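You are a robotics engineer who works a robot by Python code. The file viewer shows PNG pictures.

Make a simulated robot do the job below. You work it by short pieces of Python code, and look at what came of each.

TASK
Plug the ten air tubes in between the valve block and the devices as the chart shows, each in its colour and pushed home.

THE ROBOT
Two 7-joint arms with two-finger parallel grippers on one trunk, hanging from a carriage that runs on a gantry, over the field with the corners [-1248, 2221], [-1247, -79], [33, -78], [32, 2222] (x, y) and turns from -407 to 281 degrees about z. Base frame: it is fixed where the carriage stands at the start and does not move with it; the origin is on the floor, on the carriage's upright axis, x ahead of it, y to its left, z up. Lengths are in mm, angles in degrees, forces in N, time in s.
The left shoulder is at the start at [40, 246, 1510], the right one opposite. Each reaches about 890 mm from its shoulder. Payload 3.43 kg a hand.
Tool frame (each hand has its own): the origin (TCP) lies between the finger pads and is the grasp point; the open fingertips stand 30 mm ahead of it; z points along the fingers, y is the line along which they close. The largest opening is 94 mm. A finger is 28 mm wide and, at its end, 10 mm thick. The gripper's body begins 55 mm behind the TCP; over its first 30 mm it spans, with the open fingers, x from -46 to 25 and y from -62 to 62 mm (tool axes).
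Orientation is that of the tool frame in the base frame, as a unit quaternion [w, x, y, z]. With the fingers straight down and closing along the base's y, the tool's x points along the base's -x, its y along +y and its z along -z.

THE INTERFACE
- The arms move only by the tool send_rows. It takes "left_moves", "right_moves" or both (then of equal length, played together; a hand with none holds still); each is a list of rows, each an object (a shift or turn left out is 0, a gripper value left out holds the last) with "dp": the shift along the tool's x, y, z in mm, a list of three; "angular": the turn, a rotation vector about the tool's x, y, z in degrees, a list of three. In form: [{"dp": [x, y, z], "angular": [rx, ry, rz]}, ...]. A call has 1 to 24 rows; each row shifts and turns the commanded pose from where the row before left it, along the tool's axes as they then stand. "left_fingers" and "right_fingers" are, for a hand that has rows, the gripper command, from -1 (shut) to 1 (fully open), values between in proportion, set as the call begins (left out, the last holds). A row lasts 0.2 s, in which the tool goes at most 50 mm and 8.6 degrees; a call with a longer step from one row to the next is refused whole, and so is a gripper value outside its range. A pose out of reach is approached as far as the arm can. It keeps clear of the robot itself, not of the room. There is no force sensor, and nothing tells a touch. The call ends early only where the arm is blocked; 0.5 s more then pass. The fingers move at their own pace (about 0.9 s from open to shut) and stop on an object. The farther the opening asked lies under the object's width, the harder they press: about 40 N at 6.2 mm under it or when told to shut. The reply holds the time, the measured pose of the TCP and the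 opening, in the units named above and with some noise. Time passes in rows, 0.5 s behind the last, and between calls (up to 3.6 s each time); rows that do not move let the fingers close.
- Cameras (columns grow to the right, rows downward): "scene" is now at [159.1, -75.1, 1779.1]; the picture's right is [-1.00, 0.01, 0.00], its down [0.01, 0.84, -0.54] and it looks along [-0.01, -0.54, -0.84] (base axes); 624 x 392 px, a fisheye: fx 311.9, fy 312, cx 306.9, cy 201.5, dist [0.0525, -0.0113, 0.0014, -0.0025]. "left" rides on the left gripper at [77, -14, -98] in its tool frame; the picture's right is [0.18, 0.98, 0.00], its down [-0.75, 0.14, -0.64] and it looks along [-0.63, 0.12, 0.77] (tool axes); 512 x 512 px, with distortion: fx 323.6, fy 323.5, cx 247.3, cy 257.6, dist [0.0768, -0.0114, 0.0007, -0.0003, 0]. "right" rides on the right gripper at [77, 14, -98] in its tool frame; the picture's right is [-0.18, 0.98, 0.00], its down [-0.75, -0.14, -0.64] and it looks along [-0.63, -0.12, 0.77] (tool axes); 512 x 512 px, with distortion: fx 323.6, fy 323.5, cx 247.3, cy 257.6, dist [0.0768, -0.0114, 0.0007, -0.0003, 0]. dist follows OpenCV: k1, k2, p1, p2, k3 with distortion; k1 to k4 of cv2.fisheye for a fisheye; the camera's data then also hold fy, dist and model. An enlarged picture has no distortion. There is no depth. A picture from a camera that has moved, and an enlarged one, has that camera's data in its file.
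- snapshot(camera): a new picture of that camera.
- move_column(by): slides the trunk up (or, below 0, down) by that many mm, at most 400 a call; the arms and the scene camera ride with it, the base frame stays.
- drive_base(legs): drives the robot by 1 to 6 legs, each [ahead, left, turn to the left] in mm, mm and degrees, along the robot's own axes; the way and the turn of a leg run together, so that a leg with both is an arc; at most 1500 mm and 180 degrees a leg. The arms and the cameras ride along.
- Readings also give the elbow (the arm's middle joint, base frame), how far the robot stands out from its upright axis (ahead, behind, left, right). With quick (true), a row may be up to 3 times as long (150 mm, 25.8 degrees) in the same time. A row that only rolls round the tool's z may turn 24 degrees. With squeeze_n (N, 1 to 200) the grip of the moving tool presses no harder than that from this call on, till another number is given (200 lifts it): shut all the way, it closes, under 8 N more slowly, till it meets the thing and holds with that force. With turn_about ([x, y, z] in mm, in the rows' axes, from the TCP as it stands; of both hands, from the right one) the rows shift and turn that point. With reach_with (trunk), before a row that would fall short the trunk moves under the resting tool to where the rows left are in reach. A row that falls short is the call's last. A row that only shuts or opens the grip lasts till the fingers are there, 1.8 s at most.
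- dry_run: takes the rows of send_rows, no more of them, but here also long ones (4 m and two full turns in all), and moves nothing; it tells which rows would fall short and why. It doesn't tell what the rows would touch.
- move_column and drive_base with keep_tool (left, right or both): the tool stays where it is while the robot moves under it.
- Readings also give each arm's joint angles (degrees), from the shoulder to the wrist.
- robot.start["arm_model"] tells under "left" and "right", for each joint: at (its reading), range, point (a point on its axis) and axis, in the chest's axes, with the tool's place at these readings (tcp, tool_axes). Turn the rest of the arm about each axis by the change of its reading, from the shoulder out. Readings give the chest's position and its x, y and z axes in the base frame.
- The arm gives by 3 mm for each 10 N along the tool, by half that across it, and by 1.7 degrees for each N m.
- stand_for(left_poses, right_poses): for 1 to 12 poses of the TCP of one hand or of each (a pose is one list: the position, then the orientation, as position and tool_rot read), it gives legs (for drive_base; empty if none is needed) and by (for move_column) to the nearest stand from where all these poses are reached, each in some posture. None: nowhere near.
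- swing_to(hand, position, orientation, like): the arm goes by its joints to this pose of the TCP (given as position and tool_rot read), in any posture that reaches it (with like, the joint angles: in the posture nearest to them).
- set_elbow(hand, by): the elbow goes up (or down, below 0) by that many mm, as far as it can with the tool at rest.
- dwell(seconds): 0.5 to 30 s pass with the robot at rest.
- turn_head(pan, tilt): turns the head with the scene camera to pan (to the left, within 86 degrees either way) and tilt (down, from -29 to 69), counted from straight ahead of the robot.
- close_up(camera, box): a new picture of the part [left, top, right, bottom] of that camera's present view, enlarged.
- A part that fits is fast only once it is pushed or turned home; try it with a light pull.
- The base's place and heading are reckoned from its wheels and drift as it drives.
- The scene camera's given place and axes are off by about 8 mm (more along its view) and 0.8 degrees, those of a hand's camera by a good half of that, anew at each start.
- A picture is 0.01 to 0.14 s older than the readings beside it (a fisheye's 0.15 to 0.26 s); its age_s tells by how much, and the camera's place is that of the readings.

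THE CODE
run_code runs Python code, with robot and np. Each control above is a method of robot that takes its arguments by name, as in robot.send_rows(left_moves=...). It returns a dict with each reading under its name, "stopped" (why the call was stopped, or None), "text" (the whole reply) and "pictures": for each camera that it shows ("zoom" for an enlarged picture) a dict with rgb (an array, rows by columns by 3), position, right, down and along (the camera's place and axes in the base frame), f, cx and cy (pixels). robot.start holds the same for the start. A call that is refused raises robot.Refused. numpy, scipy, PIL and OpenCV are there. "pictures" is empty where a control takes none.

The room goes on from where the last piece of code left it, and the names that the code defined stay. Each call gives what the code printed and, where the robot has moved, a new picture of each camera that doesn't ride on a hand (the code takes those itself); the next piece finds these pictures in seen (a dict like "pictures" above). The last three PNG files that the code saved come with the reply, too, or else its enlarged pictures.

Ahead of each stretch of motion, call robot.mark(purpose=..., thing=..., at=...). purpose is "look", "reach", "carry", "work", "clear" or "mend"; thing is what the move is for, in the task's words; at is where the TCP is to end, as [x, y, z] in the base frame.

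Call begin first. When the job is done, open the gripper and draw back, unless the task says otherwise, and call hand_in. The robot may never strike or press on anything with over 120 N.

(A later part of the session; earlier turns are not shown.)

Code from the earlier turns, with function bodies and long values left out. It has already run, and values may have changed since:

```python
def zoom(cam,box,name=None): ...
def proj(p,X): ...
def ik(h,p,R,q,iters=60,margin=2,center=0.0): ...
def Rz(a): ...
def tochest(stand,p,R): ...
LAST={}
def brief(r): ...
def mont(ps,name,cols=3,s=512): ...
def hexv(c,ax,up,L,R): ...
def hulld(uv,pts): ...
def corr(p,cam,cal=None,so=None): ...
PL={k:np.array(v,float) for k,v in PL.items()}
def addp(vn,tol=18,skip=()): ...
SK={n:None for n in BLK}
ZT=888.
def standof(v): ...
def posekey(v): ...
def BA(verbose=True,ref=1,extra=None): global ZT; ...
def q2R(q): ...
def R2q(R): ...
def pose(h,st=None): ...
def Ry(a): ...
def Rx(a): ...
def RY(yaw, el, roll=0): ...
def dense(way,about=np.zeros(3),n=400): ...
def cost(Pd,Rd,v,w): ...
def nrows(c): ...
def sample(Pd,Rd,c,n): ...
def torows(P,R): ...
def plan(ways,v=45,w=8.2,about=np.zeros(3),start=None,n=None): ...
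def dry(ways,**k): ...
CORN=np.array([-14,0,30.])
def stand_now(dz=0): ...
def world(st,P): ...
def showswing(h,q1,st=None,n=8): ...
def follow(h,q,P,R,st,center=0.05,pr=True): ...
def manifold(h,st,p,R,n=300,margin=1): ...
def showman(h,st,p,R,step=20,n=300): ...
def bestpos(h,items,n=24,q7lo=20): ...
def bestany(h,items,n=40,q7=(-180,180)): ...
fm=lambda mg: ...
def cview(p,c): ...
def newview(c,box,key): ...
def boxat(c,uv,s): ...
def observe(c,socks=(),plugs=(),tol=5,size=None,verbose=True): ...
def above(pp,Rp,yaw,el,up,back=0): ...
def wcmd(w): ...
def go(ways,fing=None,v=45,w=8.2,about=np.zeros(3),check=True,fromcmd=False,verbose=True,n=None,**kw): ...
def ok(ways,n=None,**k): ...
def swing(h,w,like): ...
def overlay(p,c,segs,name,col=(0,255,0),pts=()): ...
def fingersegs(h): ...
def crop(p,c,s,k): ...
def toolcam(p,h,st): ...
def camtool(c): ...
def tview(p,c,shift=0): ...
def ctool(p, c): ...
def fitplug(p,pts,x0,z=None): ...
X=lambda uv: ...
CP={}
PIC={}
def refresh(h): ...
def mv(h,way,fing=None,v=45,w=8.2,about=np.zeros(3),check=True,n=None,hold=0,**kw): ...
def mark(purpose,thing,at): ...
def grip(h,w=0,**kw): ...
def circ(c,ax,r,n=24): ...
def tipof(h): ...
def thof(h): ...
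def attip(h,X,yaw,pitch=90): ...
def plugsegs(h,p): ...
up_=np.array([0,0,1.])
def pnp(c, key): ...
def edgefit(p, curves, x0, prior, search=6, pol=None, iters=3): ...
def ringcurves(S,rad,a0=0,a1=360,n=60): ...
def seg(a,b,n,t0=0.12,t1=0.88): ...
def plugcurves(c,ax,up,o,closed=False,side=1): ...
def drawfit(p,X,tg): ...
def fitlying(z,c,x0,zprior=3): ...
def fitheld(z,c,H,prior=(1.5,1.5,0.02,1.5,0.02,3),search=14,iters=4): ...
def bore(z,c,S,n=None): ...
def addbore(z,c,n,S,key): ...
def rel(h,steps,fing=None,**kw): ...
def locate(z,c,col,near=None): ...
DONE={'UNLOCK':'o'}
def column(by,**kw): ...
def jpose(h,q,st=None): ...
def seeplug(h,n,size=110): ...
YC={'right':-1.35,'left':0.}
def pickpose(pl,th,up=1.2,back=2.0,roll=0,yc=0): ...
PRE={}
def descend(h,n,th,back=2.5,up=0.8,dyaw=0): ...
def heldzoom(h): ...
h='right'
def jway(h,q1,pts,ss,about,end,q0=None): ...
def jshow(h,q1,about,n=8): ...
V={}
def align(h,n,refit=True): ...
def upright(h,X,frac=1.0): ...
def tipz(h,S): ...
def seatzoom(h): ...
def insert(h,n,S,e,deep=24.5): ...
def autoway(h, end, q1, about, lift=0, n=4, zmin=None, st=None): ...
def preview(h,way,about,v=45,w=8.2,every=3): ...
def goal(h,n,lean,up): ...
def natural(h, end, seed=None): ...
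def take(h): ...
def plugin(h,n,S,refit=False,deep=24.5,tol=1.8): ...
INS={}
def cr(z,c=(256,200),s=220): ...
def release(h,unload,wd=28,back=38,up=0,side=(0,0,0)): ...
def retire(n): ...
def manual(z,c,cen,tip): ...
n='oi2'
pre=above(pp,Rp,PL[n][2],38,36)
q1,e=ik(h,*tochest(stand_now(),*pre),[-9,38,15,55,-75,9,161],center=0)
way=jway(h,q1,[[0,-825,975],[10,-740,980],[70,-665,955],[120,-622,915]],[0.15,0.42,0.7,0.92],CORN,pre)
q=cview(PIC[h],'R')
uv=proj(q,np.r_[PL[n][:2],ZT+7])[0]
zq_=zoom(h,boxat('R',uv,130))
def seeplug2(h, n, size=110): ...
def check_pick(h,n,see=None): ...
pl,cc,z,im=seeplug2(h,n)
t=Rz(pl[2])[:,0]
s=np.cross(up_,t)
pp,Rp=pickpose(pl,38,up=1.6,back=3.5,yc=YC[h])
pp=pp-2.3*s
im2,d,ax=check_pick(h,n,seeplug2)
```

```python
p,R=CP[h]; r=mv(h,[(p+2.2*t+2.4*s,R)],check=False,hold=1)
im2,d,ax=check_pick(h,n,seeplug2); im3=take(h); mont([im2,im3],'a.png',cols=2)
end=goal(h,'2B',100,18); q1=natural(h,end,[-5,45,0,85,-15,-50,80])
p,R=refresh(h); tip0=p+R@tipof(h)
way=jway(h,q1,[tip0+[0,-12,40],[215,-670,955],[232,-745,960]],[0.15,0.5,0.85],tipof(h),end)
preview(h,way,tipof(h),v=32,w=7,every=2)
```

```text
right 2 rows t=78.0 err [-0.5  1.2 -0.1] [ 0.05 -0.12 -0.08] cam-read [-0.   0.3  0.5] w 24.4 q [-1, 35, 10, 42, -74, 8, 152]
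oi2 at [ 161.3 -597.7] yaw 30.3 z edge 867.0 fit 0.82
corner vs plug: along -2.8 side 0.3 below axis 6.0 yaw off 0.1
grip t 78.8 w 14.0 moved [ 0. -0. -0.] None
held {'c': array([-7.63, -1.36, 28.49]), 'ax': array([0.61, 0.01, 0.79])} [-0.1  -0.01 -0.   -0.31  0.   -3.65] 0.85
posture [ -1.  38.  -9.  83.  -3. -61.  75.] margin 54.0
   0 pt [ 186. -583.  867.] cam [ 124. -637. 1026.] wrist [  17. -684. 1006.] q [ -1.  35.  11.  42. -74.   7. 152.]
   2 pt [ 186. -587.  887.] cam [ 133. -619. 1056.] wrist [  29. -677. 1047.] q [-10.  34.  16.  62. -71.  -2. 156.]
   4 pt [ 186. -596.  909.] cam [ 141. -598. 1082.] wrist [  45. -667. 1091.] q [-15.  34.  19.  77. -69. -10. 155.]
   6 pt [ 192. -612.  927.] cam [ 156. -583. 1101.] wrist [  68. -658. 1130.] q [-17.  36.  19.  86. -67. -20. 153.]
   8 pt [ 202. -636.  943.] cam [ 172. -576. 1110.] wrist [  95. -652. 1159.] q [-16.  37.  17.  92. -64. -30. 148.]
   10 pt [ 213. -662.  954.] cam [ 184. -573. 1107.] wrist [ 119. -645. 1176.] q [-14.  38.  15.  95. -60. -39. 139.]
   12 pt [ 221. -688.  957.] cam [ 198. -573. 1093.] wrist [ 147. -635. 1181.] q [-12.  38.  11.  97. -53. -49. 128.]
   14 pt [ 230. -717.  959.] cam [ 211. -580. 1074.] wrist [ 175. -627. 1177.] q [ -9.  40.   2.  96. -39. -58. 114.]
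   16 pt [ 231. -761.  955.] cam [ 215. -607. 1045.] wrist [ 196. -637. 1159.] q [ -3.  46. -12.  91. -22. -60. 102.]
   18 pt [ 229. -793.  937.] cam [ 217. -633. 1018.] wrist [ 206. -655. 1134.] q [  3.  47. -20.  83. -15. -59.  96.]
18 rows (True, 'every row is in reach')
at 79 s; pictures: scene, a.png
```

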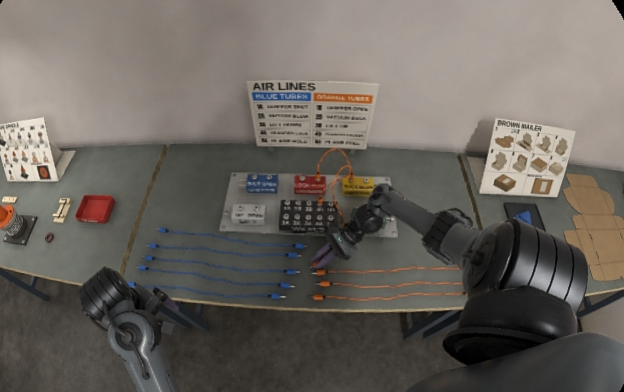

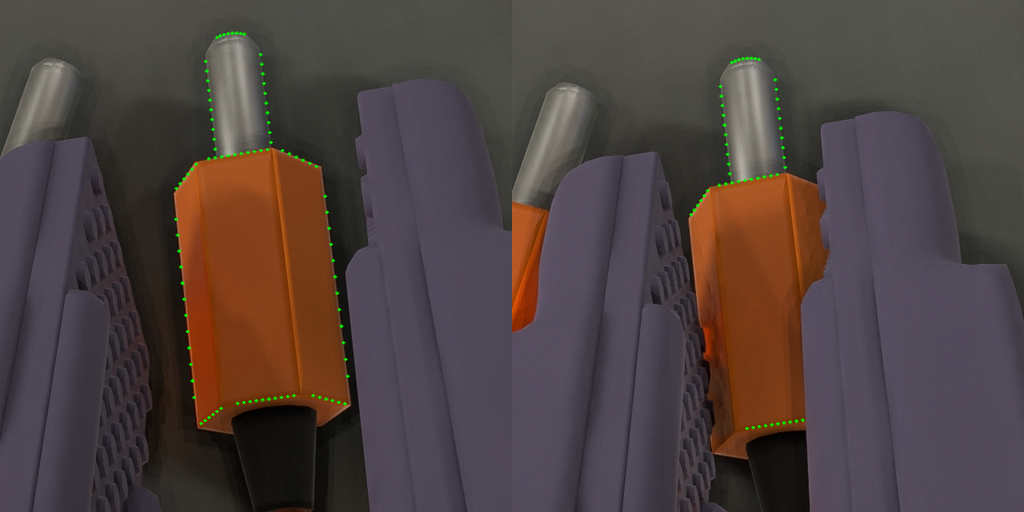

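```python
mark('carry','orange tube plug to valve port 2B',goal(h,'2B',100,-16)[0])
r=mv(h,way,about=tipof(h),v=32,w=7)
S,e,ims=align(h,'2B'); mont(ims,'a.png'); zs=zoom('scene',[250,120,430,300],'b.png')
```

```text
right 18 rows t=83.1 err [ 1.6  0.6 -0.2] [-0.4   0.38 -0.17] cam-read [-0.6 -0.7 -1.3] w 14.0 q [7, 51, -29, 82, -19, -58, 106]
held change [ 0.08  0.05 -0.   -0.29  0.   -2.72] 0.76
Rv17 [('2B', [-0.2, 0.4]), ('1B', [-0.2, 0.4]), ('3B', [-0.1, 0.2]), ('2A', [-0.2, 0.4]), ('3A', [-0.2, 0.3]), ('1A', [-0.2, 0.4])]
shift [-0.18  0.33 -0.03] [0.01 0.04 0.03] res 1.07 | tip-socket [ 1.59 -0.04 17.89] axis [ 0. -0. -1.]
at 83 s; pictures: scene, a.png, b.png
```

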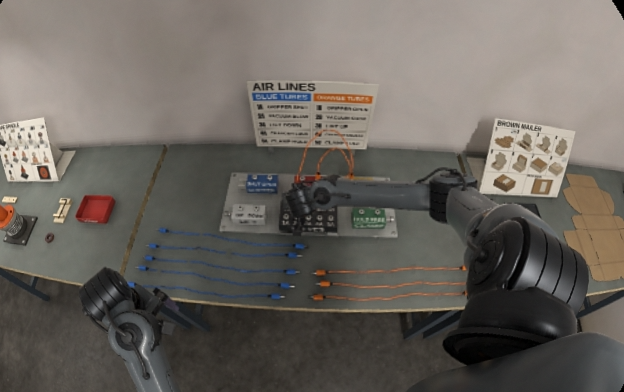

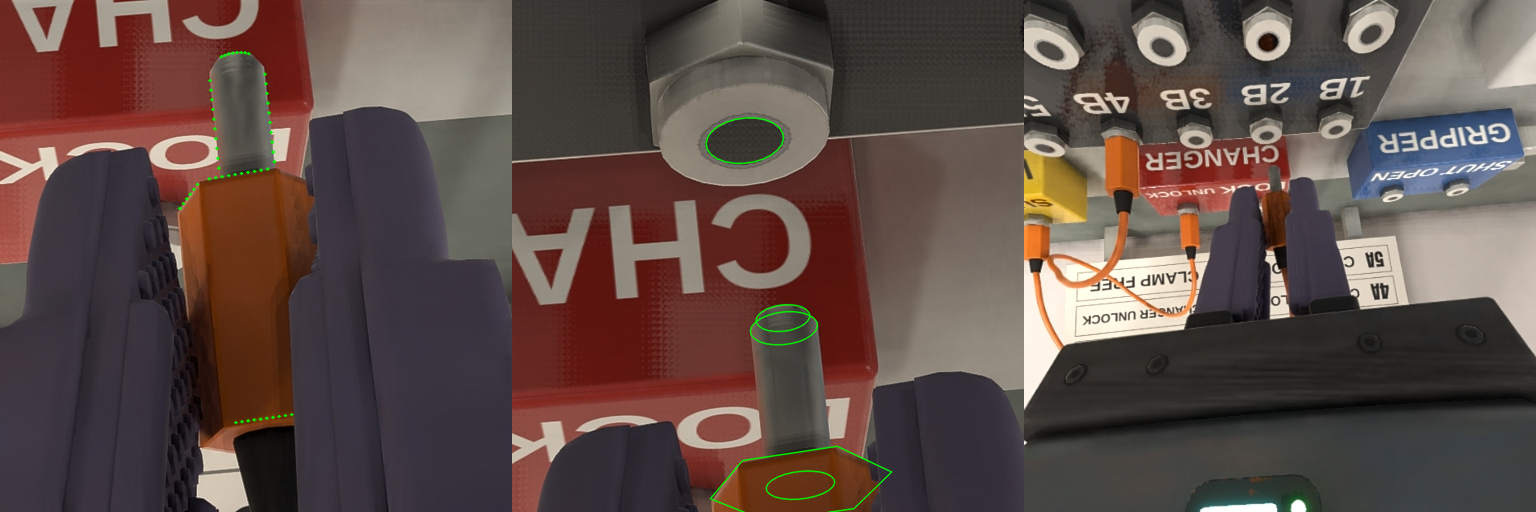

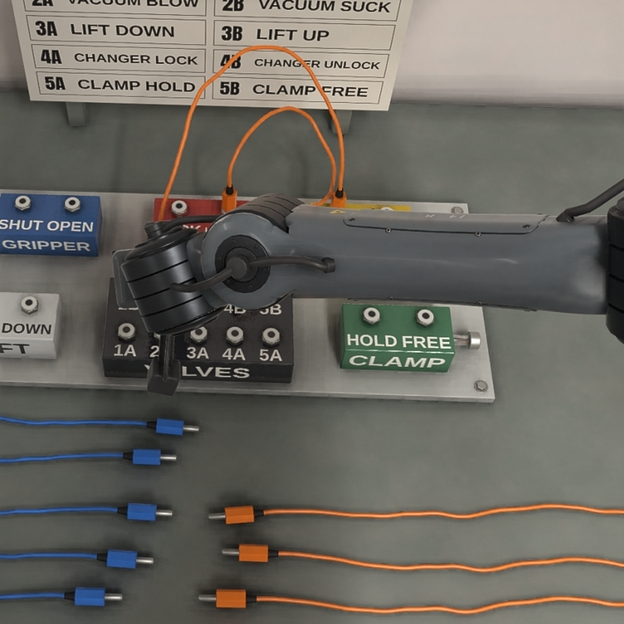

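```python
good=plugin(h,'2B',S)
```

```text
right 4 rows t=84.5 err [-0.2 -0.4  2. ] [-0.1  -0.14 -0.03] cam-read [ 2.  -1.8  0.8] w 14.0 q [8, 51, -31, 80, -16, -57, 105]
held change [-0.04 -0.   -0.   -0.    0.   -3.96] 0.72
Rv18 [('2B', [-0.2, -1.5]), ('1B', [0.2, -1.4]), ('3B', [-0.5, -1.6]), ('2A', [-0.2, -0.9]), ('3A', [-0.6, -1.0]), ('1A', [0.1, -0.9])]
shift [-0.33  0.05  0.88] [0.01 0.04 0.03] res 0.94 | tip-socket [ 0.06 -0.25  4.63] axis [ 0. -0. -1.]
t=85.9 asked [ -0.1   0.2 -12.1] cam [ -0.3  -0.1 -11.6] read [ 0.4 -1.3 -9.8] rot [ 0.12 -0.21 -0.  ] w 14.0 None
entered [-0.07 -0.28 -7.05]
t=87.2 asked [  0.   0. -17.] cam [ -0.1   0.1 -10. ] read [ -0.5  -0.6 -10.7] rot [-0.44 -0.01 -0.2 ] w 14.1 None
pushed [ -0.27  -0.51 -16.82]
t=88.1 asked [ 0.  0. 12.] cam [ 0.9 -0.2  0.6] read [ 0.6  0.3 -0.4] rot [0.84 0.05 0.33] w 14.2 None
pulled [  0.71  -0.02 -16.55]
at 88 s; pictures: scene, a.png
```

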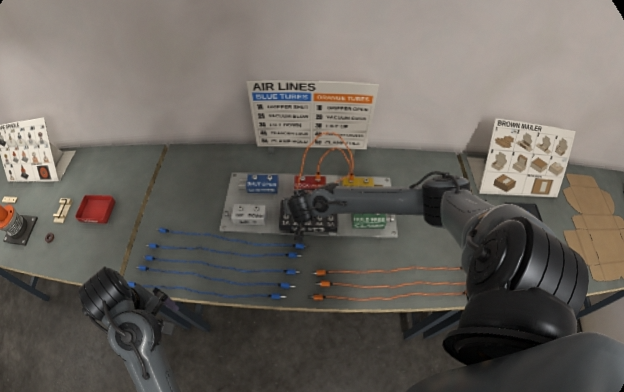

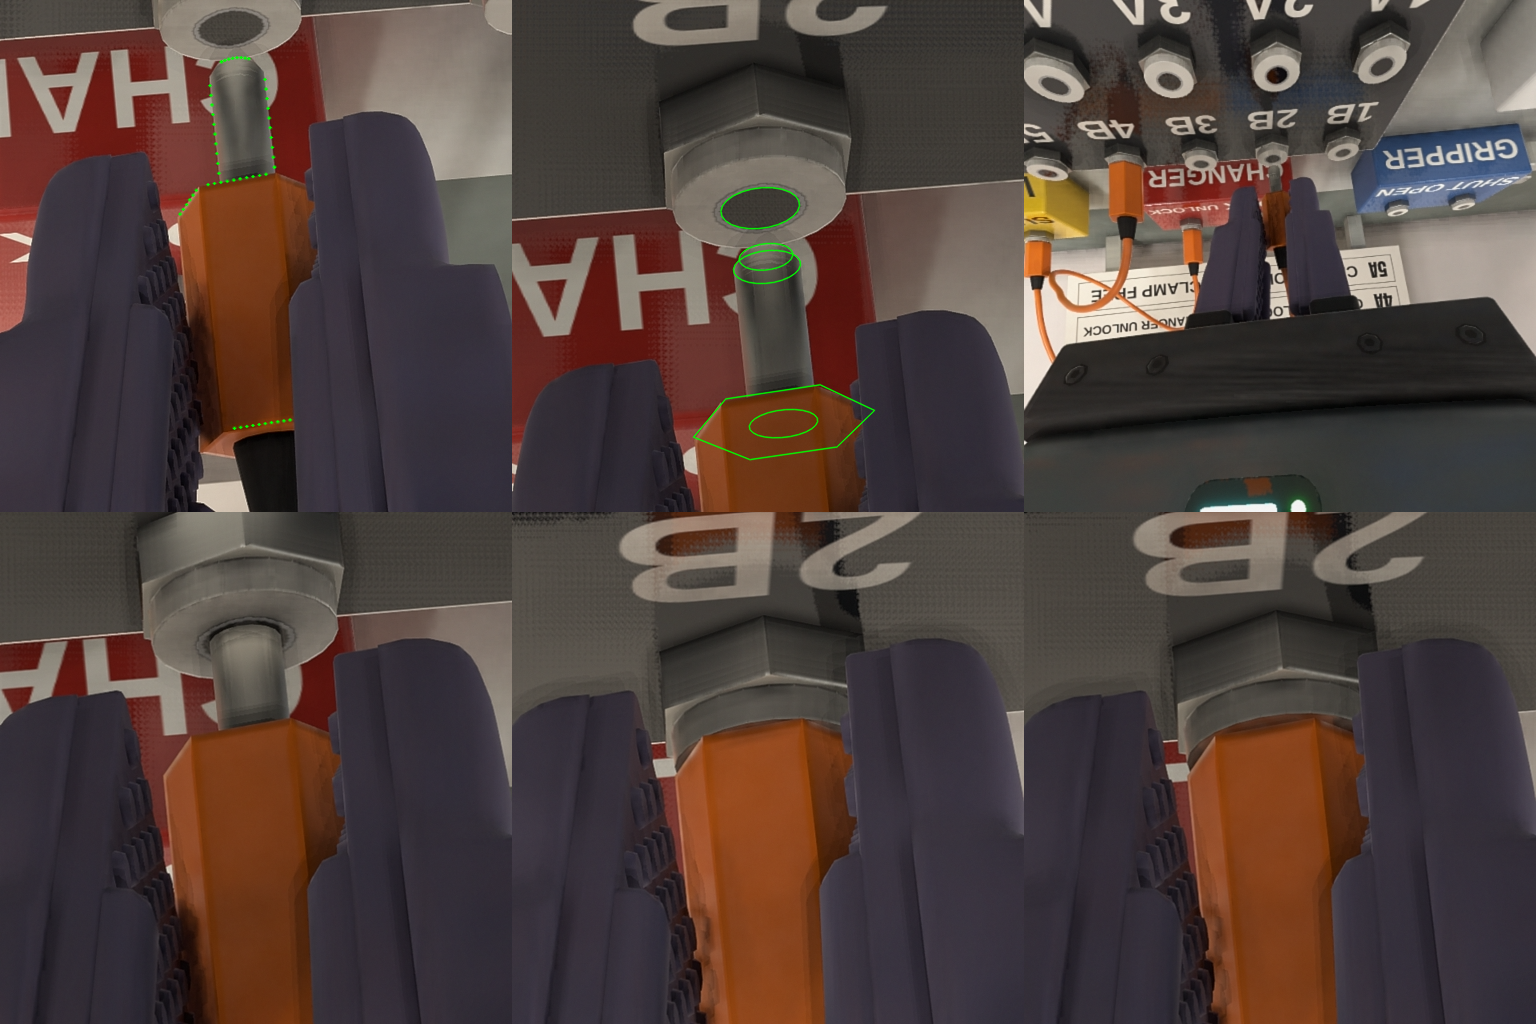

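```python
def letgo(h,n,col,unload=-3,wd=24,back=34,up=4,side=(0,0,0)):
    DONE[n]=col; p,R=CP[h]; mark('clear',f'plug in port {n}',p-back*R[:,2]+side); release(h,unload,wd=wd,back=back,up=up,side=side)
    c=h[0].upper(); q=cview(PIC[h],c); return zoom(h,boxat(c,proj(q,SK[n]+[0,0,10])[0],110))
zr1=letgo(h,'2B','o',side=(-2,10,0))
zo=zoom('scene',[430,235,500,305]); print(locate(zo,'S','o'))
n='oo3'; pp,Rp=pickpose(PL[n],36,yc=YC[h]); pre=above(pp,Rp,PL[n][2],36,34)
q1,e=ik(h,*tochest(stand_now(),*pre),[-40,40,15,72,-65,-75,25],center=0.02); print(q1.round(),e)
way=autoway(h,pre,q1,CORN,lift=20); way[0]=(way[0][0]+[0,12,0],way[0][1]); preview(h,way,CORN)
mont([zr1,PIC[h],zo],'a.png')
```

```text
released t 90.2 [-7.2 31.3 30.7] w 24.3 None
[(array([-329.19, -588.41,    0.76]), np.float64(2.03), array([149.,  92.]))]
[-43.  34.  22.  75. -69. -81.  25.] 7.90442173331954e-07
   0 pt [ 225. -767.  966.] cam [ 210. -602. 1015.] wrist [ 200. -625. 1132.] q [  4.  52. -29.  88. -18. -61. 107.]
   3 pt [ 123. -722.  964.] cam [ 103. -565. 1034.] wrist [ 135. -596. 1144.] q [-12.  52. -12.  98. -44. -69. 108.]
   6 pt [   8. -697.  957.] cam [  -9. -558. 1058.] wrist [  64. -595. 1145.] q [-23.  47.   6.  99. -73. -73. 104.]
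   9 pt [-105. -661.  943.] cam [-109. -551. 1077.] wrist [  -7. -589. 1127.] q [-26.  63. -12.  97. -81. -57. 111.]
   12 pt [-218. -625.  922.] cam [-196. -557. 1080.] wrist [ -81. -586. 1091.] q [-26.  69. -29.  91. -76. -46.  95.]
   15 pt [-322. -591.  899.] cam [-272. -571. 1063.] wrist [-155. -585. 1043.] q [-22.  66. -43.  77. -71. -39.  72.]
   16 pt [-335. -587.  895.] cam [-281. -572. 1059.] wrist [-165. -584. 1036.] q [-20.  66. -46.  74. -71. -38.  70.]
16 rows (True, 'every row is in reach')
at 90 s; pictures: scene, a.png
```

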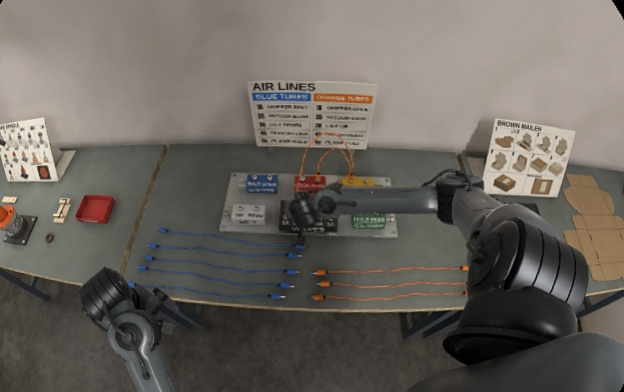

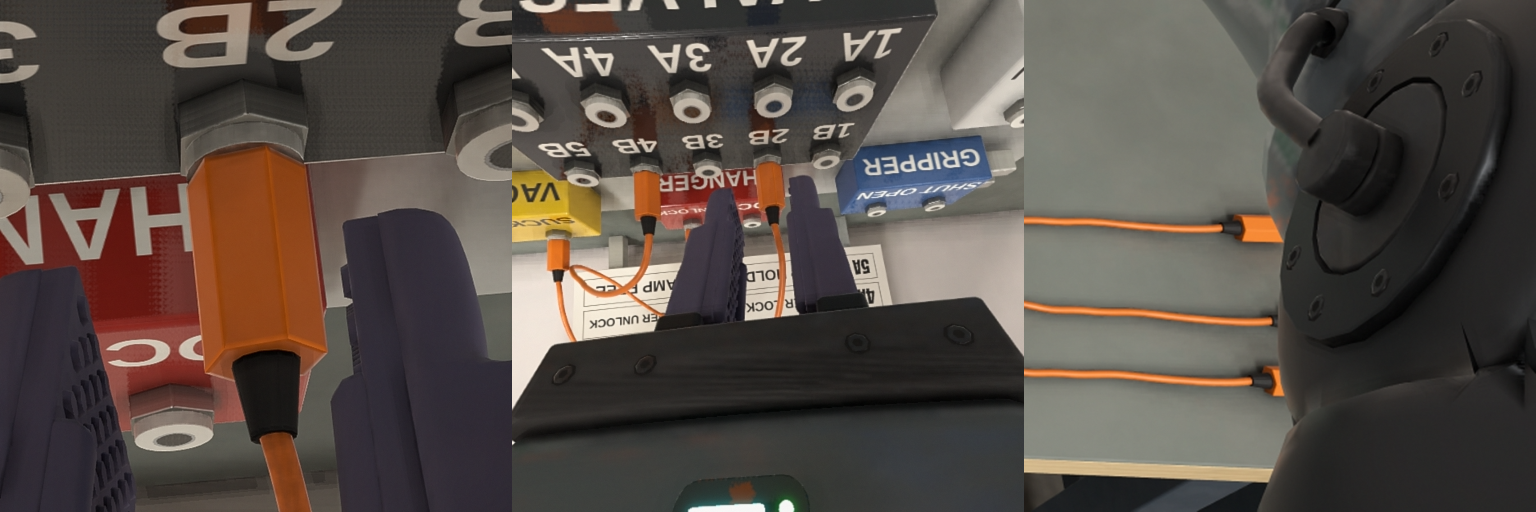

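```python
def descend(h,n,th,back=2.5,up=0.9,dyaw=0,see=None):
    pl,cc,z,im=seeplug2(h,n); PL[n]=pl
    pp,Rp=pickpose(pl+[0,0,dyaw],th,up=up,back=back,yc=YC[h])
    r=mv(h,[(pp+[0,0,15],Rp),(pp,Rp)],v=12,w=3,hold=1)
    if r is None: return None
    im2,d,ax=check_pick(h,n,see); INS['d']=(d@ax,d@np.cross(up_,ax),-d[2]); return im,im2
def gripok(): a,s,b=INS['d']; return -5.5<a<-0.3 and abs(s)<2.2 and b>4.3
mark('reach','orange tube for 1B - GRIPPER OPEN, outer plug',pp)
r=mv(h,way,about=CORN)
o=descend(h,n,36) if r else None
if o:
    ims=list(o)
    if gripok(): ims.append(take(h))
    mont(ims,'a.png',cols=3)
```

```text
right 16 rows t=93.9 err [-1.  -0.   0.2] [-0.31  0.12  0.26] cam-read [ 0.   0.5 -0.1] w 24.3 q [-26, 63, -35, 74, -72, -42, 67]
oo3 at [-334.3 -590. ] yaw 180.7 z edge 868.9 fit 0.9
right 6 rows t=95.3 err [ 0.7 -0.1 -1.3] [0.2  0.08 0.01] cam-read [ 0.6  0.1 -0.8] w 24.3 q [-20, 57, -38, 63, -69, -44, 59]
oo3 at [-333.6 -588.9] yaw 180.7 180.0 | z table 867.1 mask 866.8 edge 867.3 fit 0.68 0.92
corner vs plug: along -2.4 side 1.1 below axis 7.2 yaw off -0.0
grip t 96.1 w 14.6 moved [-0. -0.  0.] None
held {'c': array([-6.64, -1.33, 27.9 ]), 'ax': array([0.59, 0.  , 0.81])} [ 0.2   0.02 -0.   -0.14  0.   -0.86] 0.83
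at 96 s; pictures: scene, a.png
```

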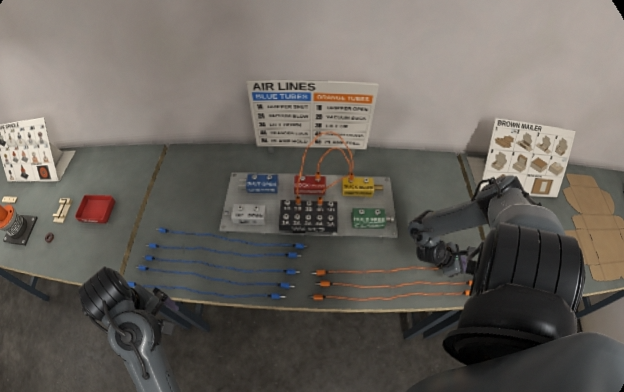

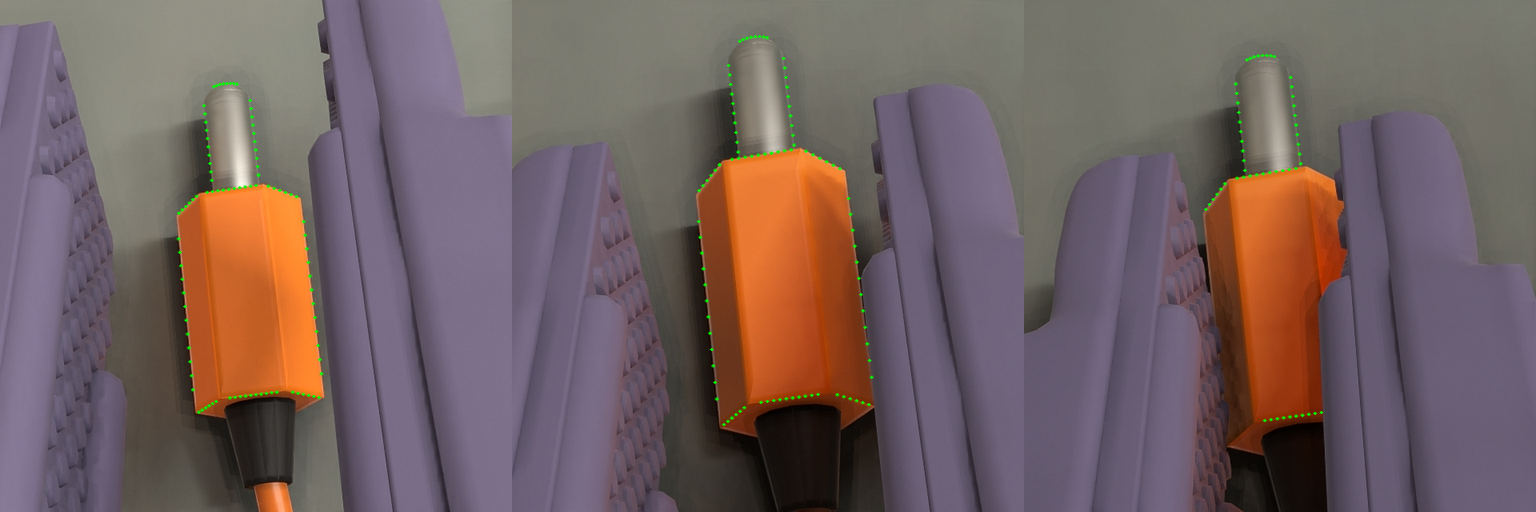

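```python
end=goal(h,'FREE',135,18); q1=natural(h,end,[-35,45,10,95,-30,-40,60])
p,R=refresh(h); tip0=p+R@tipof(h)
way=jway(h,q1,[tip0+[8,-10,42],[-310,-680,965],[-190,-755,985],[-75,-762,962]],[0.12,0.45,0.78,0.96],tipof(h),end)
preview(h,way,tipof(h),v=32,w=7,every=2)
```

```text
posture [-37.  22.  49.  91. -45. -22.  36.] margin 29.0
   0 pt [-363. -590.  867.] cam [-277. -575. 1024.] wrist [-161. -587. 1000.] q [-20.  58. -39.  64. -69. -43.  60.]
   2 pt [-357. -597.  902.] cam [-298. -591. 1071.] wrist [-181. -612. 1066.] q [-31.  72. -36.  79. -61. -27.  66.]
   4 pt [-346. -617.  930.] cam [-323. -613. 1107.] wrist [-210. -647. 1128.] q [-41.  89. -42.  89. -39.  -7.  73.]
   6 pt [-330. -649.  951.] cam [-344. -644. 1130.] wrist [-242. -687. 1173.] q [-38.  99. -57.  89. -16.   9.  80.]
   8 pt [-308. -682.  966.] cam [-358. -670. 1138.] wrist [-272. -722. 1201.] q [-30. 101. -71.  84.   2.  21.  87.]
   10 pt [-270. -718.  977.] cam [-345. -682. 1135.] wrist [-279. -736. 1218.] q [-23. 102. -80.  82.  18.  23.  97.]
   12 pt [-215. -749.  984.] cam [-311. -688. 1123.] wrist [-267. -740. 1220.] q [-17. 101. -85.  82.  29.  20. 106.]
   14 pt [-153. -758.  981.] cam [-257. -671. 1099.] wrist [-231. -716. 1206.] q [-13. 101. -85.  88.  33.   9. 109.]
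   16 pt [ -91. -761.  967.] cam [-194. -653. 1066.] wrist [-181. -688. 1179.] q [ -9.  98. -82.  94.  32.  -3. 107.]
   18 pt [ -43. -766.  943.] cam [-143. -646. 1031.] wrist [-136. -674. 1146.] q [ -7.  93. -78.  93.  29. -11. 106.]
   19 pt [ -34. -767.  937.] cam [-134. -645. 1023.] wrist [-128. -672. 1138.] q [ -6.  91. -78.  93.  28. -13. 105.]
19 rows (True, 'every row is in reach')
at 96 s; pictures: scene
```

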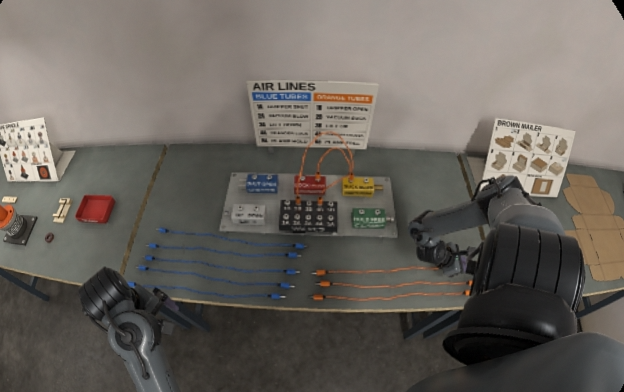

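```python
for q1s,ss,pts in (([-37,22,49,91,-45,-22,36],[0.08,0.3,0.62,0.92],[tip0+[10,-8,42],[-290,-665,962],[-180,-735,980],[-75,-760,960]]),
                   ([-45,45,25,93,-25,-30,65],[0.08,0.3,0.62,0.92],[tip0+[10,-8,42],[-290,-665,962],[-180,-735,980],[-75,-760,960]])):
    q1,e=ik(h,*tochest(stand_now(),*end),q1s,center=0)
    way=jway(h,q1,pts,ss,tipof(h),end); preview(h,way,tipof(h),v=32,w=7,every=3); V[q1s[1]]=way
```

```text
0 pt [-363. -590.  867.] cam [-277. -575. 1024.] wrist [-161. -587. 1000.] q [-20.  58. -39.  64. -69. -43.  60.]
   3 pt [-342. -610.  927.] cam [-295. -605. 1100.] wrist [-178. -631. 1103.] q [-35.  81. -37.  86. -57. -19.  70.]
   6 pt [-289. -666.  962.] cam [-295. -665. 1142.] wrist [-190. -707. 1179.] q [-33.  99. -50.  90. -31.   9.  77.]
   9 pt [-226. -712.  977.] cam [-281. -692. 1146.] wrist [-200. -745. 1214.] q [-22. 104. -65.  88.  -9.  20.  88.]
   12 pt [-159. -742.  979.] cam [-250. -689. 1124.] wrist [-200. -744. 1217.] q [-12. 104. -77.  89.  11.  19. 100.]
   15 pt [ -90. -757.  964.] cam [-194. -661. 1074.] wrist [-173. -701. 1184.] q [ -7.  99. -82.  93.  25.   1. 106.]
   18 pt [ -34. -767.  937.] cam [-134. -645. 1023.] wrist [-128. -672. 1138.] q [ -5.  91. -79.  93.  28. -13. 105.]
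18 rows (True, 'every row is in reach')
   0 pt [-363. -590.  867.] cam [-277. -575. 1024.] wrist [-161. -587. 1000.] q [-20.  58. -39.  64. -69. -43.  60.]
   3 pt [-339. -613.  930.] cam [-288. -600. 1101.] wrist [-172. -629. 1104.] q [-34.  80. -36.  86. -58. -21.  74.]
   6 pt [-282. -672.  964.] cam [-277. -653. 1143.] wrist [-173. -699. 1178.] q [-33.  99. -48.  92. -34.   3.  85.]
   9 pt [-213. -720.  978.] cam [-254. -677. 1147.] wrist [-174. -733. 1216.] q [-21. 105. -63.  92. -13.  11.  96.]
   12 pt [-142. -746.  977.] cam [-219. -669. 1119.] wrist [-171. -721. 1215.] q [-12. 105. -74.  95.   7.   6. 105.]
   15 pt [ -64. -762.  956.] cam [-162. -649. 1056.] wrist [-147. -683. 1169.] q [ -7.  97. -78.  95.  25.  -8. 107.]
   17 pt [ -34. -767.  937.] cam [-134. -645. 1023.] wrist [-128. -672. 1138.] q [ -7.  91. -77.  93.  28. -13. 105.]
17 rows (True, 'every row is in reach')
at 96 s; pictures: scene
```

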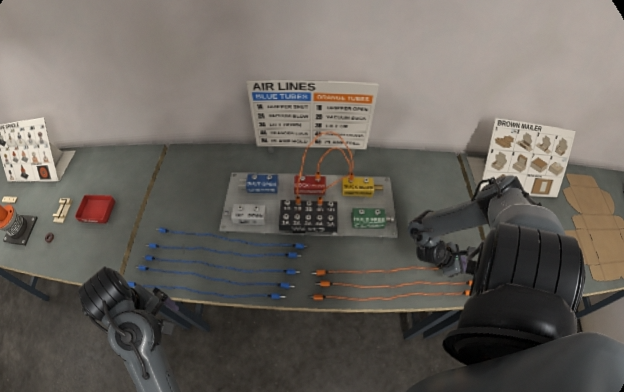

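```python
mark('carry','orange tube plug to CLAMP FREE',goal(h,'FREE',135,-16)[0])
r=mv(h,way,about=tipof(h),v=32,w=7)
S,e,ims=align(h,'FREE'); mont(ims,'a.png'); zs=zoom('scene',[270,130,450,310],'b.png')
```

```text
right 17 rows t=99.9 err [ 0.8 -0.8  2.2] [ 0.02  0.1  -0.23] cam-read [ 1.6 -0.8  0.3] w 14.6 q [-22, 91, -62, 92, 28, -13, 105]
held change [-0.06  0.06 -0.    0.3   0.   -0.37] 0.85
Rv19 [('FREE', [0.9, -0.5]), ('HOLD', [0.9, -0.3])]
shift [ 0.72 -0.24  0.18] [0.15 0.14 0.13] res 0.7 | tip-socket [-0.15 -0.6  20.03] axis [-0. -0. -1.]
at 100 s; pictures: scene, a.png, b.png
```

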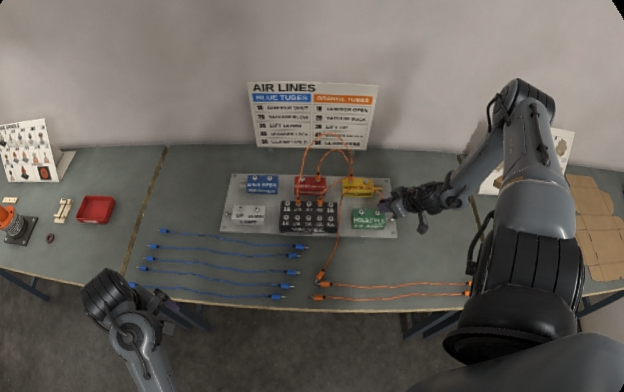

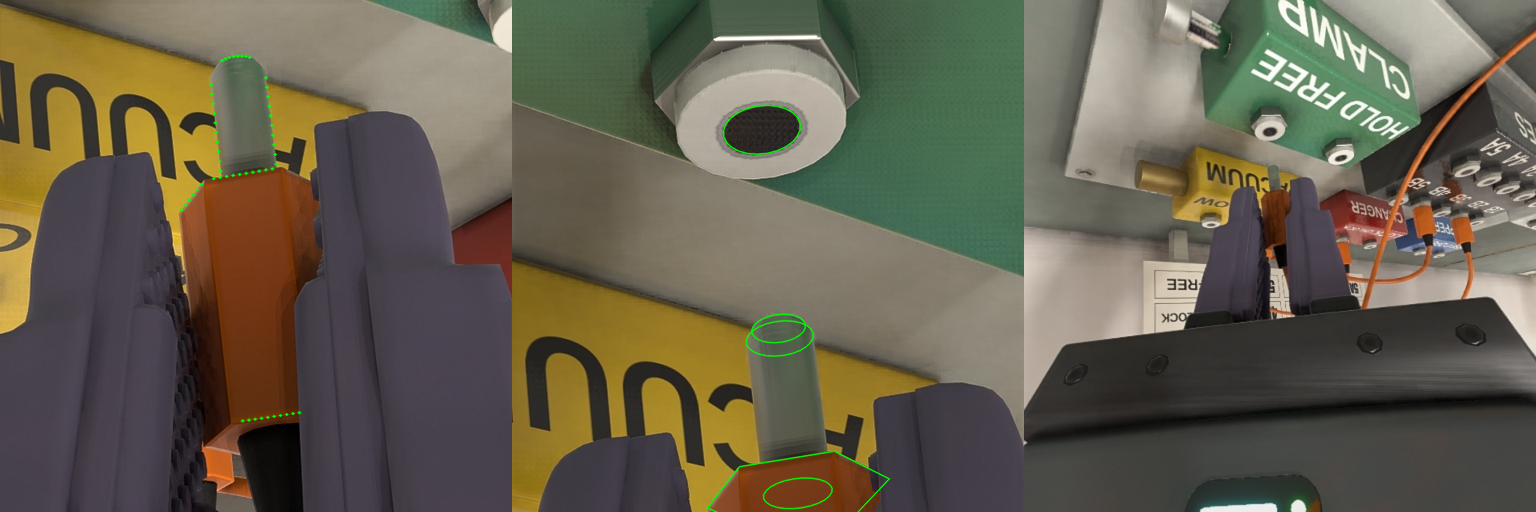

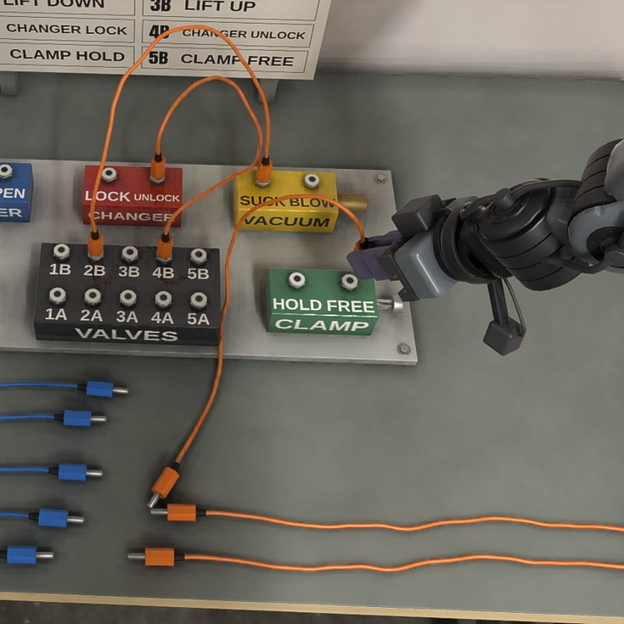

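```python
good=plugin(h,'FREE',S)
zs=zoom('scene',[290,235,360,305],'b.png')
```

```text
right 4 rows t=101.1 err [-1.1 -1.1  0.2] [ 0.05 -0.47  0.12] cam-read [ 0.1 -1.4  0.8] w 14.6 q [-22, 87, -61, 89, 28, -11, 104]
held change [-0.01 -0.07 -0.   -0.17  0.   -0.53] 0.76
Rv20 [('FREE', [0.3, -1.7]), ('HOLD', [1.1, -1.7])]
shift [-0.94 -0.2   1.19] [0.15 0.14 0.11] res 0.08 | tip-socket [ 1.06 -1.18  2.77] axis [ 0.01  0.   -1.  ]
t=102.3 asked [ -1.1   1.2 -10.3] cam [-0.6  0.4 -7.2] read [-0.6  0.4 -8.2] rot [-0.04 -0.22 -0.08] w 14.6 None
entered [ 0.61 -0.87 -4.41]
t=103.8 asked [  0.   0. -17.] cam [ -0.1   1.7 -11.6] read [ -1.8  -1.2 -11.6] rot [-0.47 -0.35  0.26] w 14.6 None
pushed [  0.9    0.49 -15.75]
t=104.9 asked [ 0.  0. 12.] cam [ 1.1 -1.3  0. ] read [0.6 0.1 2.2] rot [ 0.62  0.63 -0.3 ] w 14.6 None
pulled [  1.43  -0.41 -16.05]
at 105 s; pictures: scene, a.png, b.png
```

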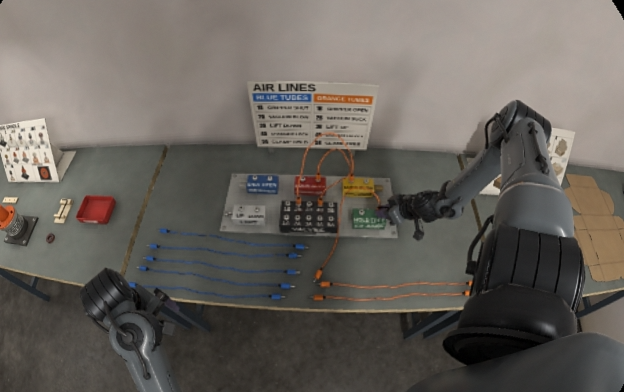

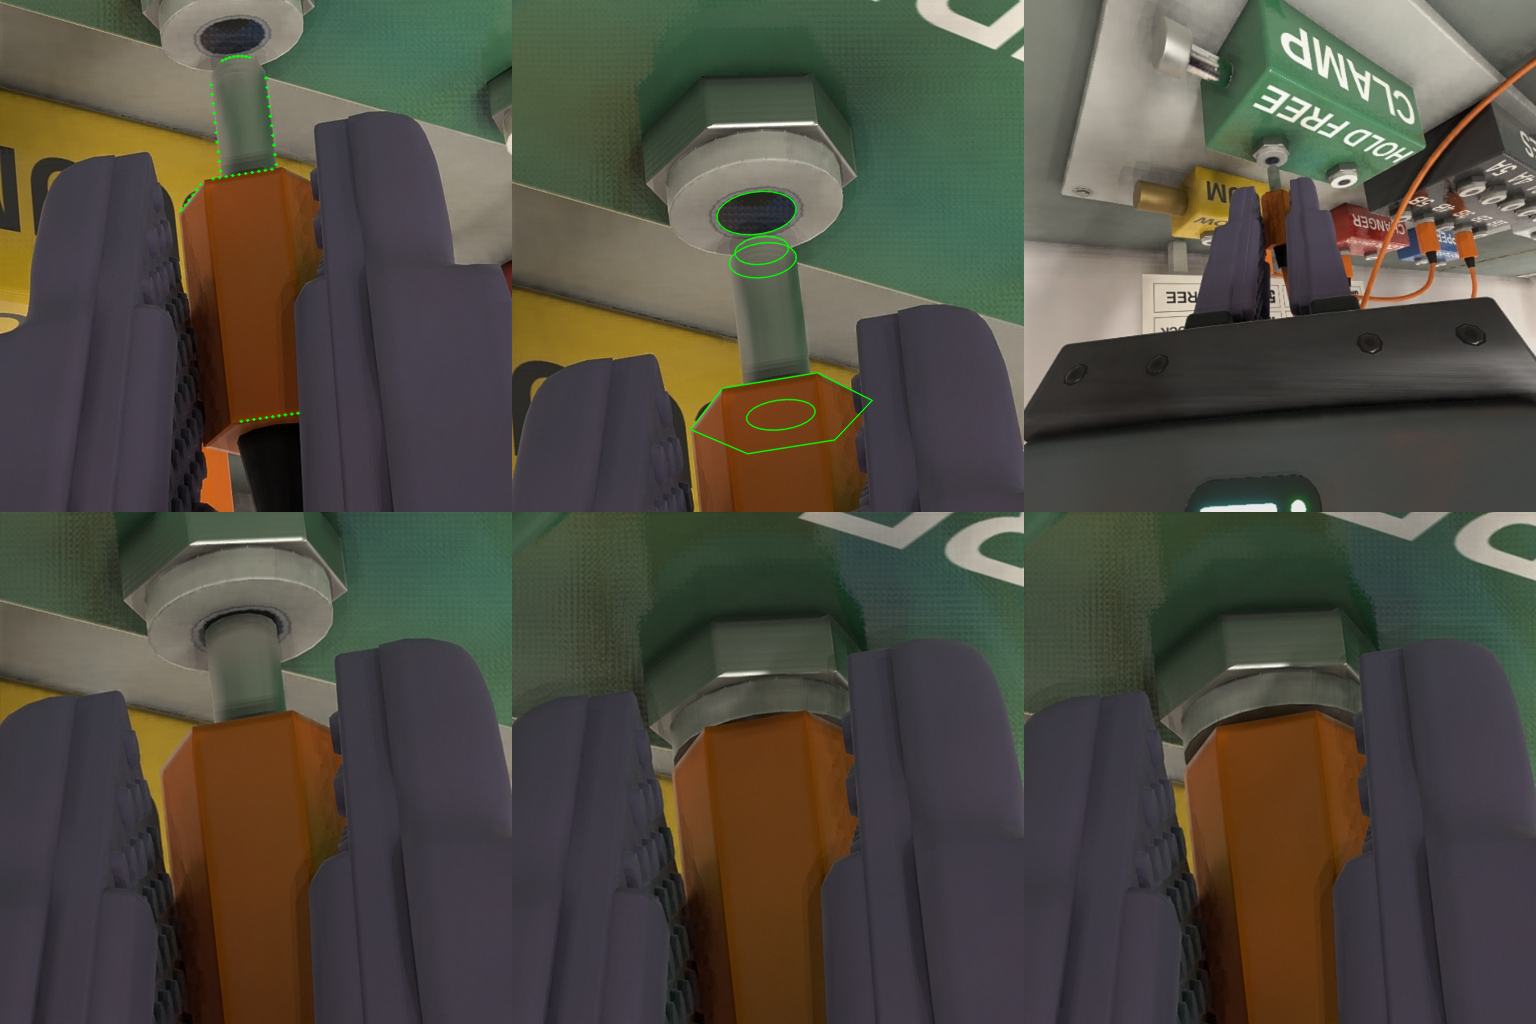

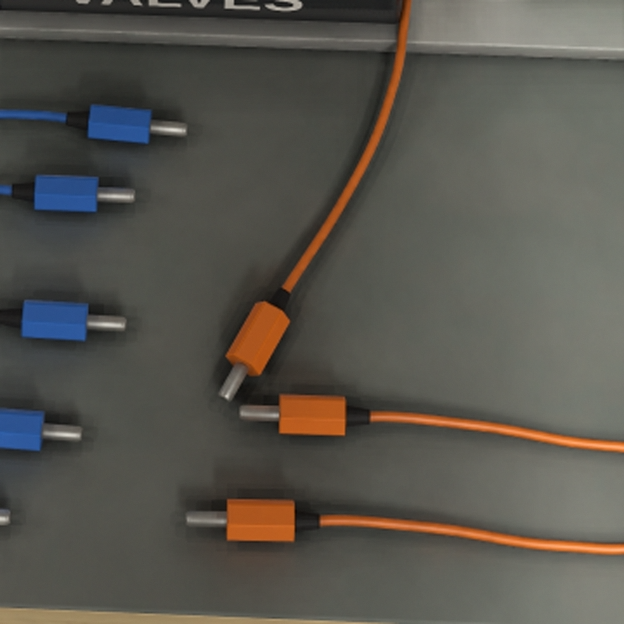

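```python
zr1=letgo(h,'FREE','o',side=(-10,10,0))
zs=zoom('scene',[290,235,360,305]); o=locate(zs,'S','o',near=np.array([156,-565.])); print(o)
n='oi3'; PL[n]=o[0][0]; pp,Rp=pickpose(PL[n],38,yc=YC[h]); pre=above(pp,Rp,PL[n][2],38,34)
showman(h,stand_now(),pp,Rp,step=25); print(); showman(h,stand_now(),*pre,step=25); print(LAST['right_joint angles'])
mont([zr1,PIC[h],zoom('scene',[270,130,450,310])],'a.png')
```

```text
released t 106.6 [-25.3  25.9  31.5] w 24.1 None
[(array([ 157.81, -565.29,   62.86]), np.float64(0.4), array([116.,  24.])), (array([ 135.5 , -534.23,    0.28]), np.float64(0.31), array([ 41., 127.])), (array([ 155.5 , -491.53,    1.24]), np.float64(0.26), array([119.,  40.]))]
    [  39.   53. -106.   50.  -14.   58. -164.] m 8 elbow [ -28. -600. 1331.]
    [  44.   52. -121.   51.   10.   58. -145.] m 26 elbow [ -19. -602. 1336.]
    [  45.   51. -128.   49.   20.   58. -137.] m 19 elbow [ -14. -600. 1334.]
    [  32.   39. -138.   19.   67.   58.  -94.] m 9 elbow [ -11. -545. 1267.]
    [  26.   11.   60.   32.   58. -105.  -23.] m 10 elbow [  61. -466. 1228.]
    [  28.   13.   61.   27.   62. -103.  -27.] m 12 elbow [  62. -480. 1237.]
    [  23.    7.   61.   42.   44. -108.  -10.] m 7 elbow [  57. -439. 1215.]
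    [  22.    2.   75.   51.    0. -108.   27.] m 7 elbow [  60. -411. 1205.]
    [  24.    5.   86.   46.  -34. -108.   54.] m 7 elbow [  54. -426. 1208.]
    [  22.   16.   88.   25.  -64. -101.   83.] m 14 elbow [  12. -477. 1221.]
    [ 22.  28.  70.   5. -67. -82.  88.] m 3 elbow [ -17. -529. 1253.]
    [ 34.  41. -78.  25. -64.  55. 151.] m 20 elbow [  13. -561. 1288.]
    [ 33.  47. -82.  38. -51.  55. 164.] m 8 elbow [ -15. -578. 1303.]

    [  43.   59. -107.   61.  -17.   55. -165.] m 7 elbow [ -46. -618. 1364.]
    [  51.   58. -125.   62.    5.   55. -148.] m 22 elbow [ -31. -622. 1373.]
    [  54.   56. -136.   61.   20.   54. -137.] m 11 elbow [ -18. -622. 1374.]
    [ 26.  50. -58.  42. -69.  40. 152.] m 15 elbow [ -41. -582. 1307.]
    [ 28.  54. -69.  49. -58.  46. 163.] m 9 elbow [ -50. -593. 1322.]
[-25.9, 90.3, -64.2, 93.6, 35.1, -13.7, 104.2]
at 107 s; pictures: scene, a.png
```

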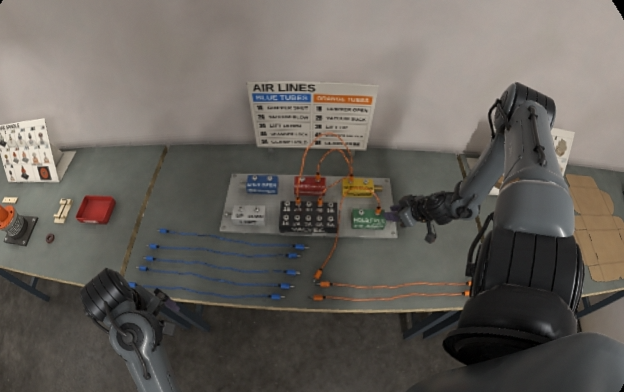

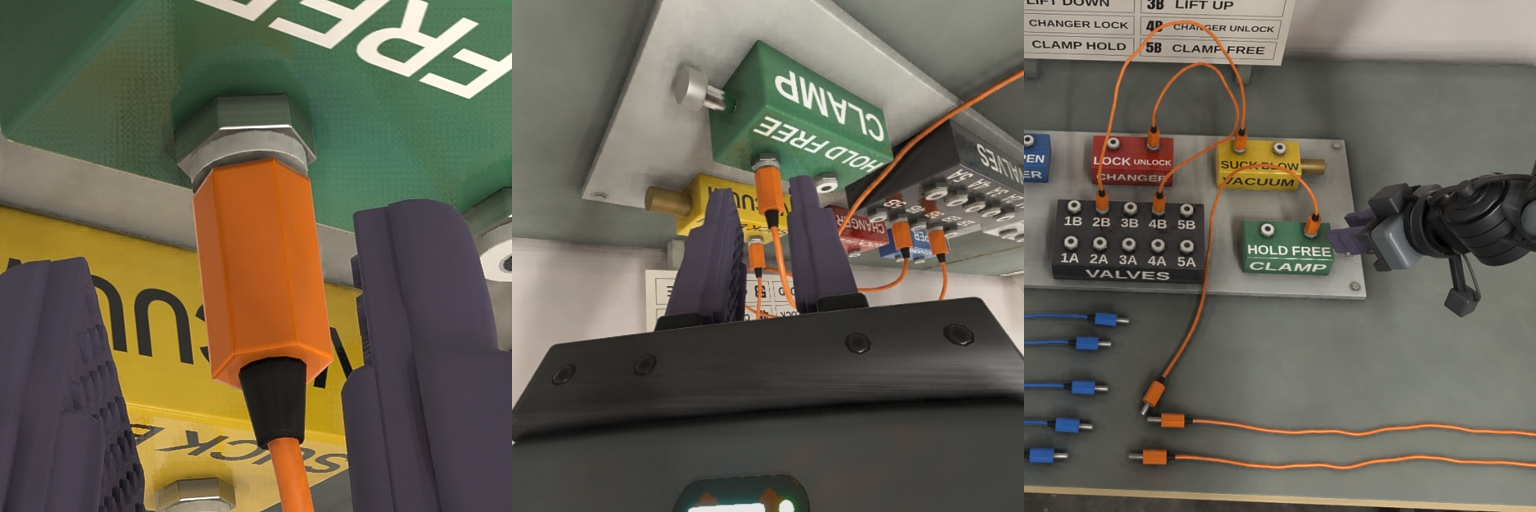

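```python
pp,Rp=pickpose(PL[n],41,yc=YC[h]); pre=above(pp,Rp,PL[n][2],41,34)
q1,e=ik(h,*tochest(stand_now(),*pre),[26,50,-58,42,-69,40,152],center=0.02); print(q1.round(),e); refresh(h)
way=jway(h,q1,[[-40,-690,965],[40,-625,960],[120,-580,930]],[0.2,0.52,0.85],CORN,pre)
preview(h,way,CORN,every=2)
print(ok({h:way+[(pp,Rp),above(pp,Rp,66,50,50),attip_ if False else (SK['5B']+[0,0,40]-RY(105,131)@np.array([10,0,50.]),RY(105,131))]},start={h:CP[h]}))
```

```text
[ 21.  51. -49.  49. -69.  32. 155.] 7.08870848918026e-07
   0 pt [ -53. -746.  967.] cam [-159. -620. 1021.] wrist [-153. -647. 1137.] q [-25.  90. -65.  94.  35. -14. 104.]
   2 pt [ -43. -698.  965.] cam [-136. -575. 1045.] wrist [-132. -625. 1153.] q [-21.  94. -67. 102.  26. -14. 114.]
   4 pt [ -13. -659.  963.] cam [ -85. -545. 1072.] wrist [ -88. -618. 1166.] q [-15.  96. -64. 107.  10. -11. 129.]
   6 pt [  32. -630.  961.] cam [ -21. -534. 1095.] wrist [ -34. -624. 1171.] q [ -9.  93. -58. 108.  -9.  -6. 144.]
   8 pt [  66. -608.  955.] cam [  30. -538. 1109.] wrist [   5. -641. 1164.] q [ -3.  87. -53. 103. -24.   3. 155.]
   10 pt [  97. -591.  942.] cam [  75. -553. 1110.] wrist [  36. -661. 1142.] q [  0.  79. -47.  94. -37.  13. 162.]
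   12 pt [ 127. -577.  926.] cam [ 115. -577. 1098.] wrist [  62. -683. 1108.] q [  5.  67. -42.  79. -52.  21. 163.]
   14 pt [ 153. -569.  901.] cam [ 147. -603. 1071.] wrist [  83. -703. 1061.] q [ 17.  54. -46.  55. -67.  29. 157.]
   15 pt [ 158. -568.  895.] cam [ 153. -609. 1063.] wrist [  87. -707. 1050.] q [ 21.  51. -48.  48. -70.  32. 154.]
15 rows (True, 'every row is in reach')
(True, 'every row is in reach')
at 107 s; pictures: scene
```

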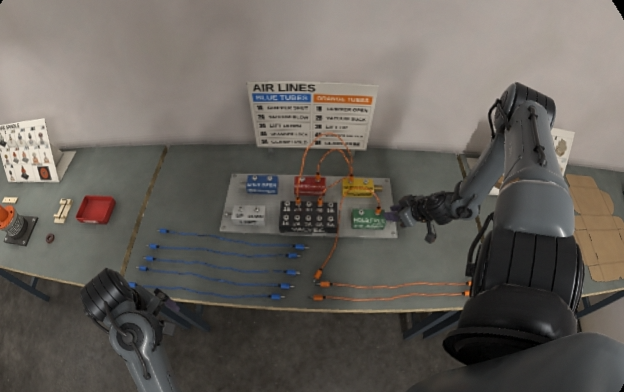

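```python
def pickup(h,n,th,way,thing,back=2.5,fing=None,see=None):
    mark('reach',thing,pickpose(PL[n],th)[0])
    r=mv(h,way,about=CORN,fing=fing) if way else True
    o=descend(h,n,th,back=back,see=see) if r else None
    if not o: return False
    ims=list(o); g=gripok()
    if g: ims.append(take(h))
    mont(ims+[PIC[h]],'a.png',cols=4,s=420); return g and 13<LAST[h+'_width']<15.5
g=pickup(h,n,41,way,'orange tube 5B - CLAMP FREE, free plug',back=3)
zs=zoom('scene',[260,130,440,310],'b.png')
if g:
    end=goal(h,'5B',108,18); q1=natural(h,end,[-15,42,0,90,-15,-50,75])
    p,R=refresh(h); tip0=p+R@tipof(h)
    way=jway(h,q1,[tip0+[-4,-14,42],[150,-650,958],[125,-745,962]],[0.15,0.5,0.87],tipof(h),end)
    preview(h,way,tipof(h),v=32,w=7,every=2)
```

```text
right 15 rows t=110.1 err [ 0.8 -1.7 -2.4] [-0.25  0.01  0.18] cam-read [-0.2 -1.  -1.1] w 24.1 q [22, 52, -53, 50, -66, 35, 157]
oi3 at [ 156.2 -567. ] yaw 62.8 z edge 866.9 fit 0.9
right 5 rows t=111.1 err [0.  2.2 2. ] [ 0.21  0.01 -0.26] cam-read [ 0.4  1.1 -0.4] w 24.1 q [28, 46, -64, 35, -65, 42, 152]
oi3 at [ 157.4 -564.7] yaw 62.8 62.6 | z table 867.1 mask 866.8 edge 867.6 fit 0.75 0.81
corner vs plug: along -3.6 side 1.0 below axis 4.0 yaw off -0.2
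at 111 s; pictures: scene, a.png, b.png
```

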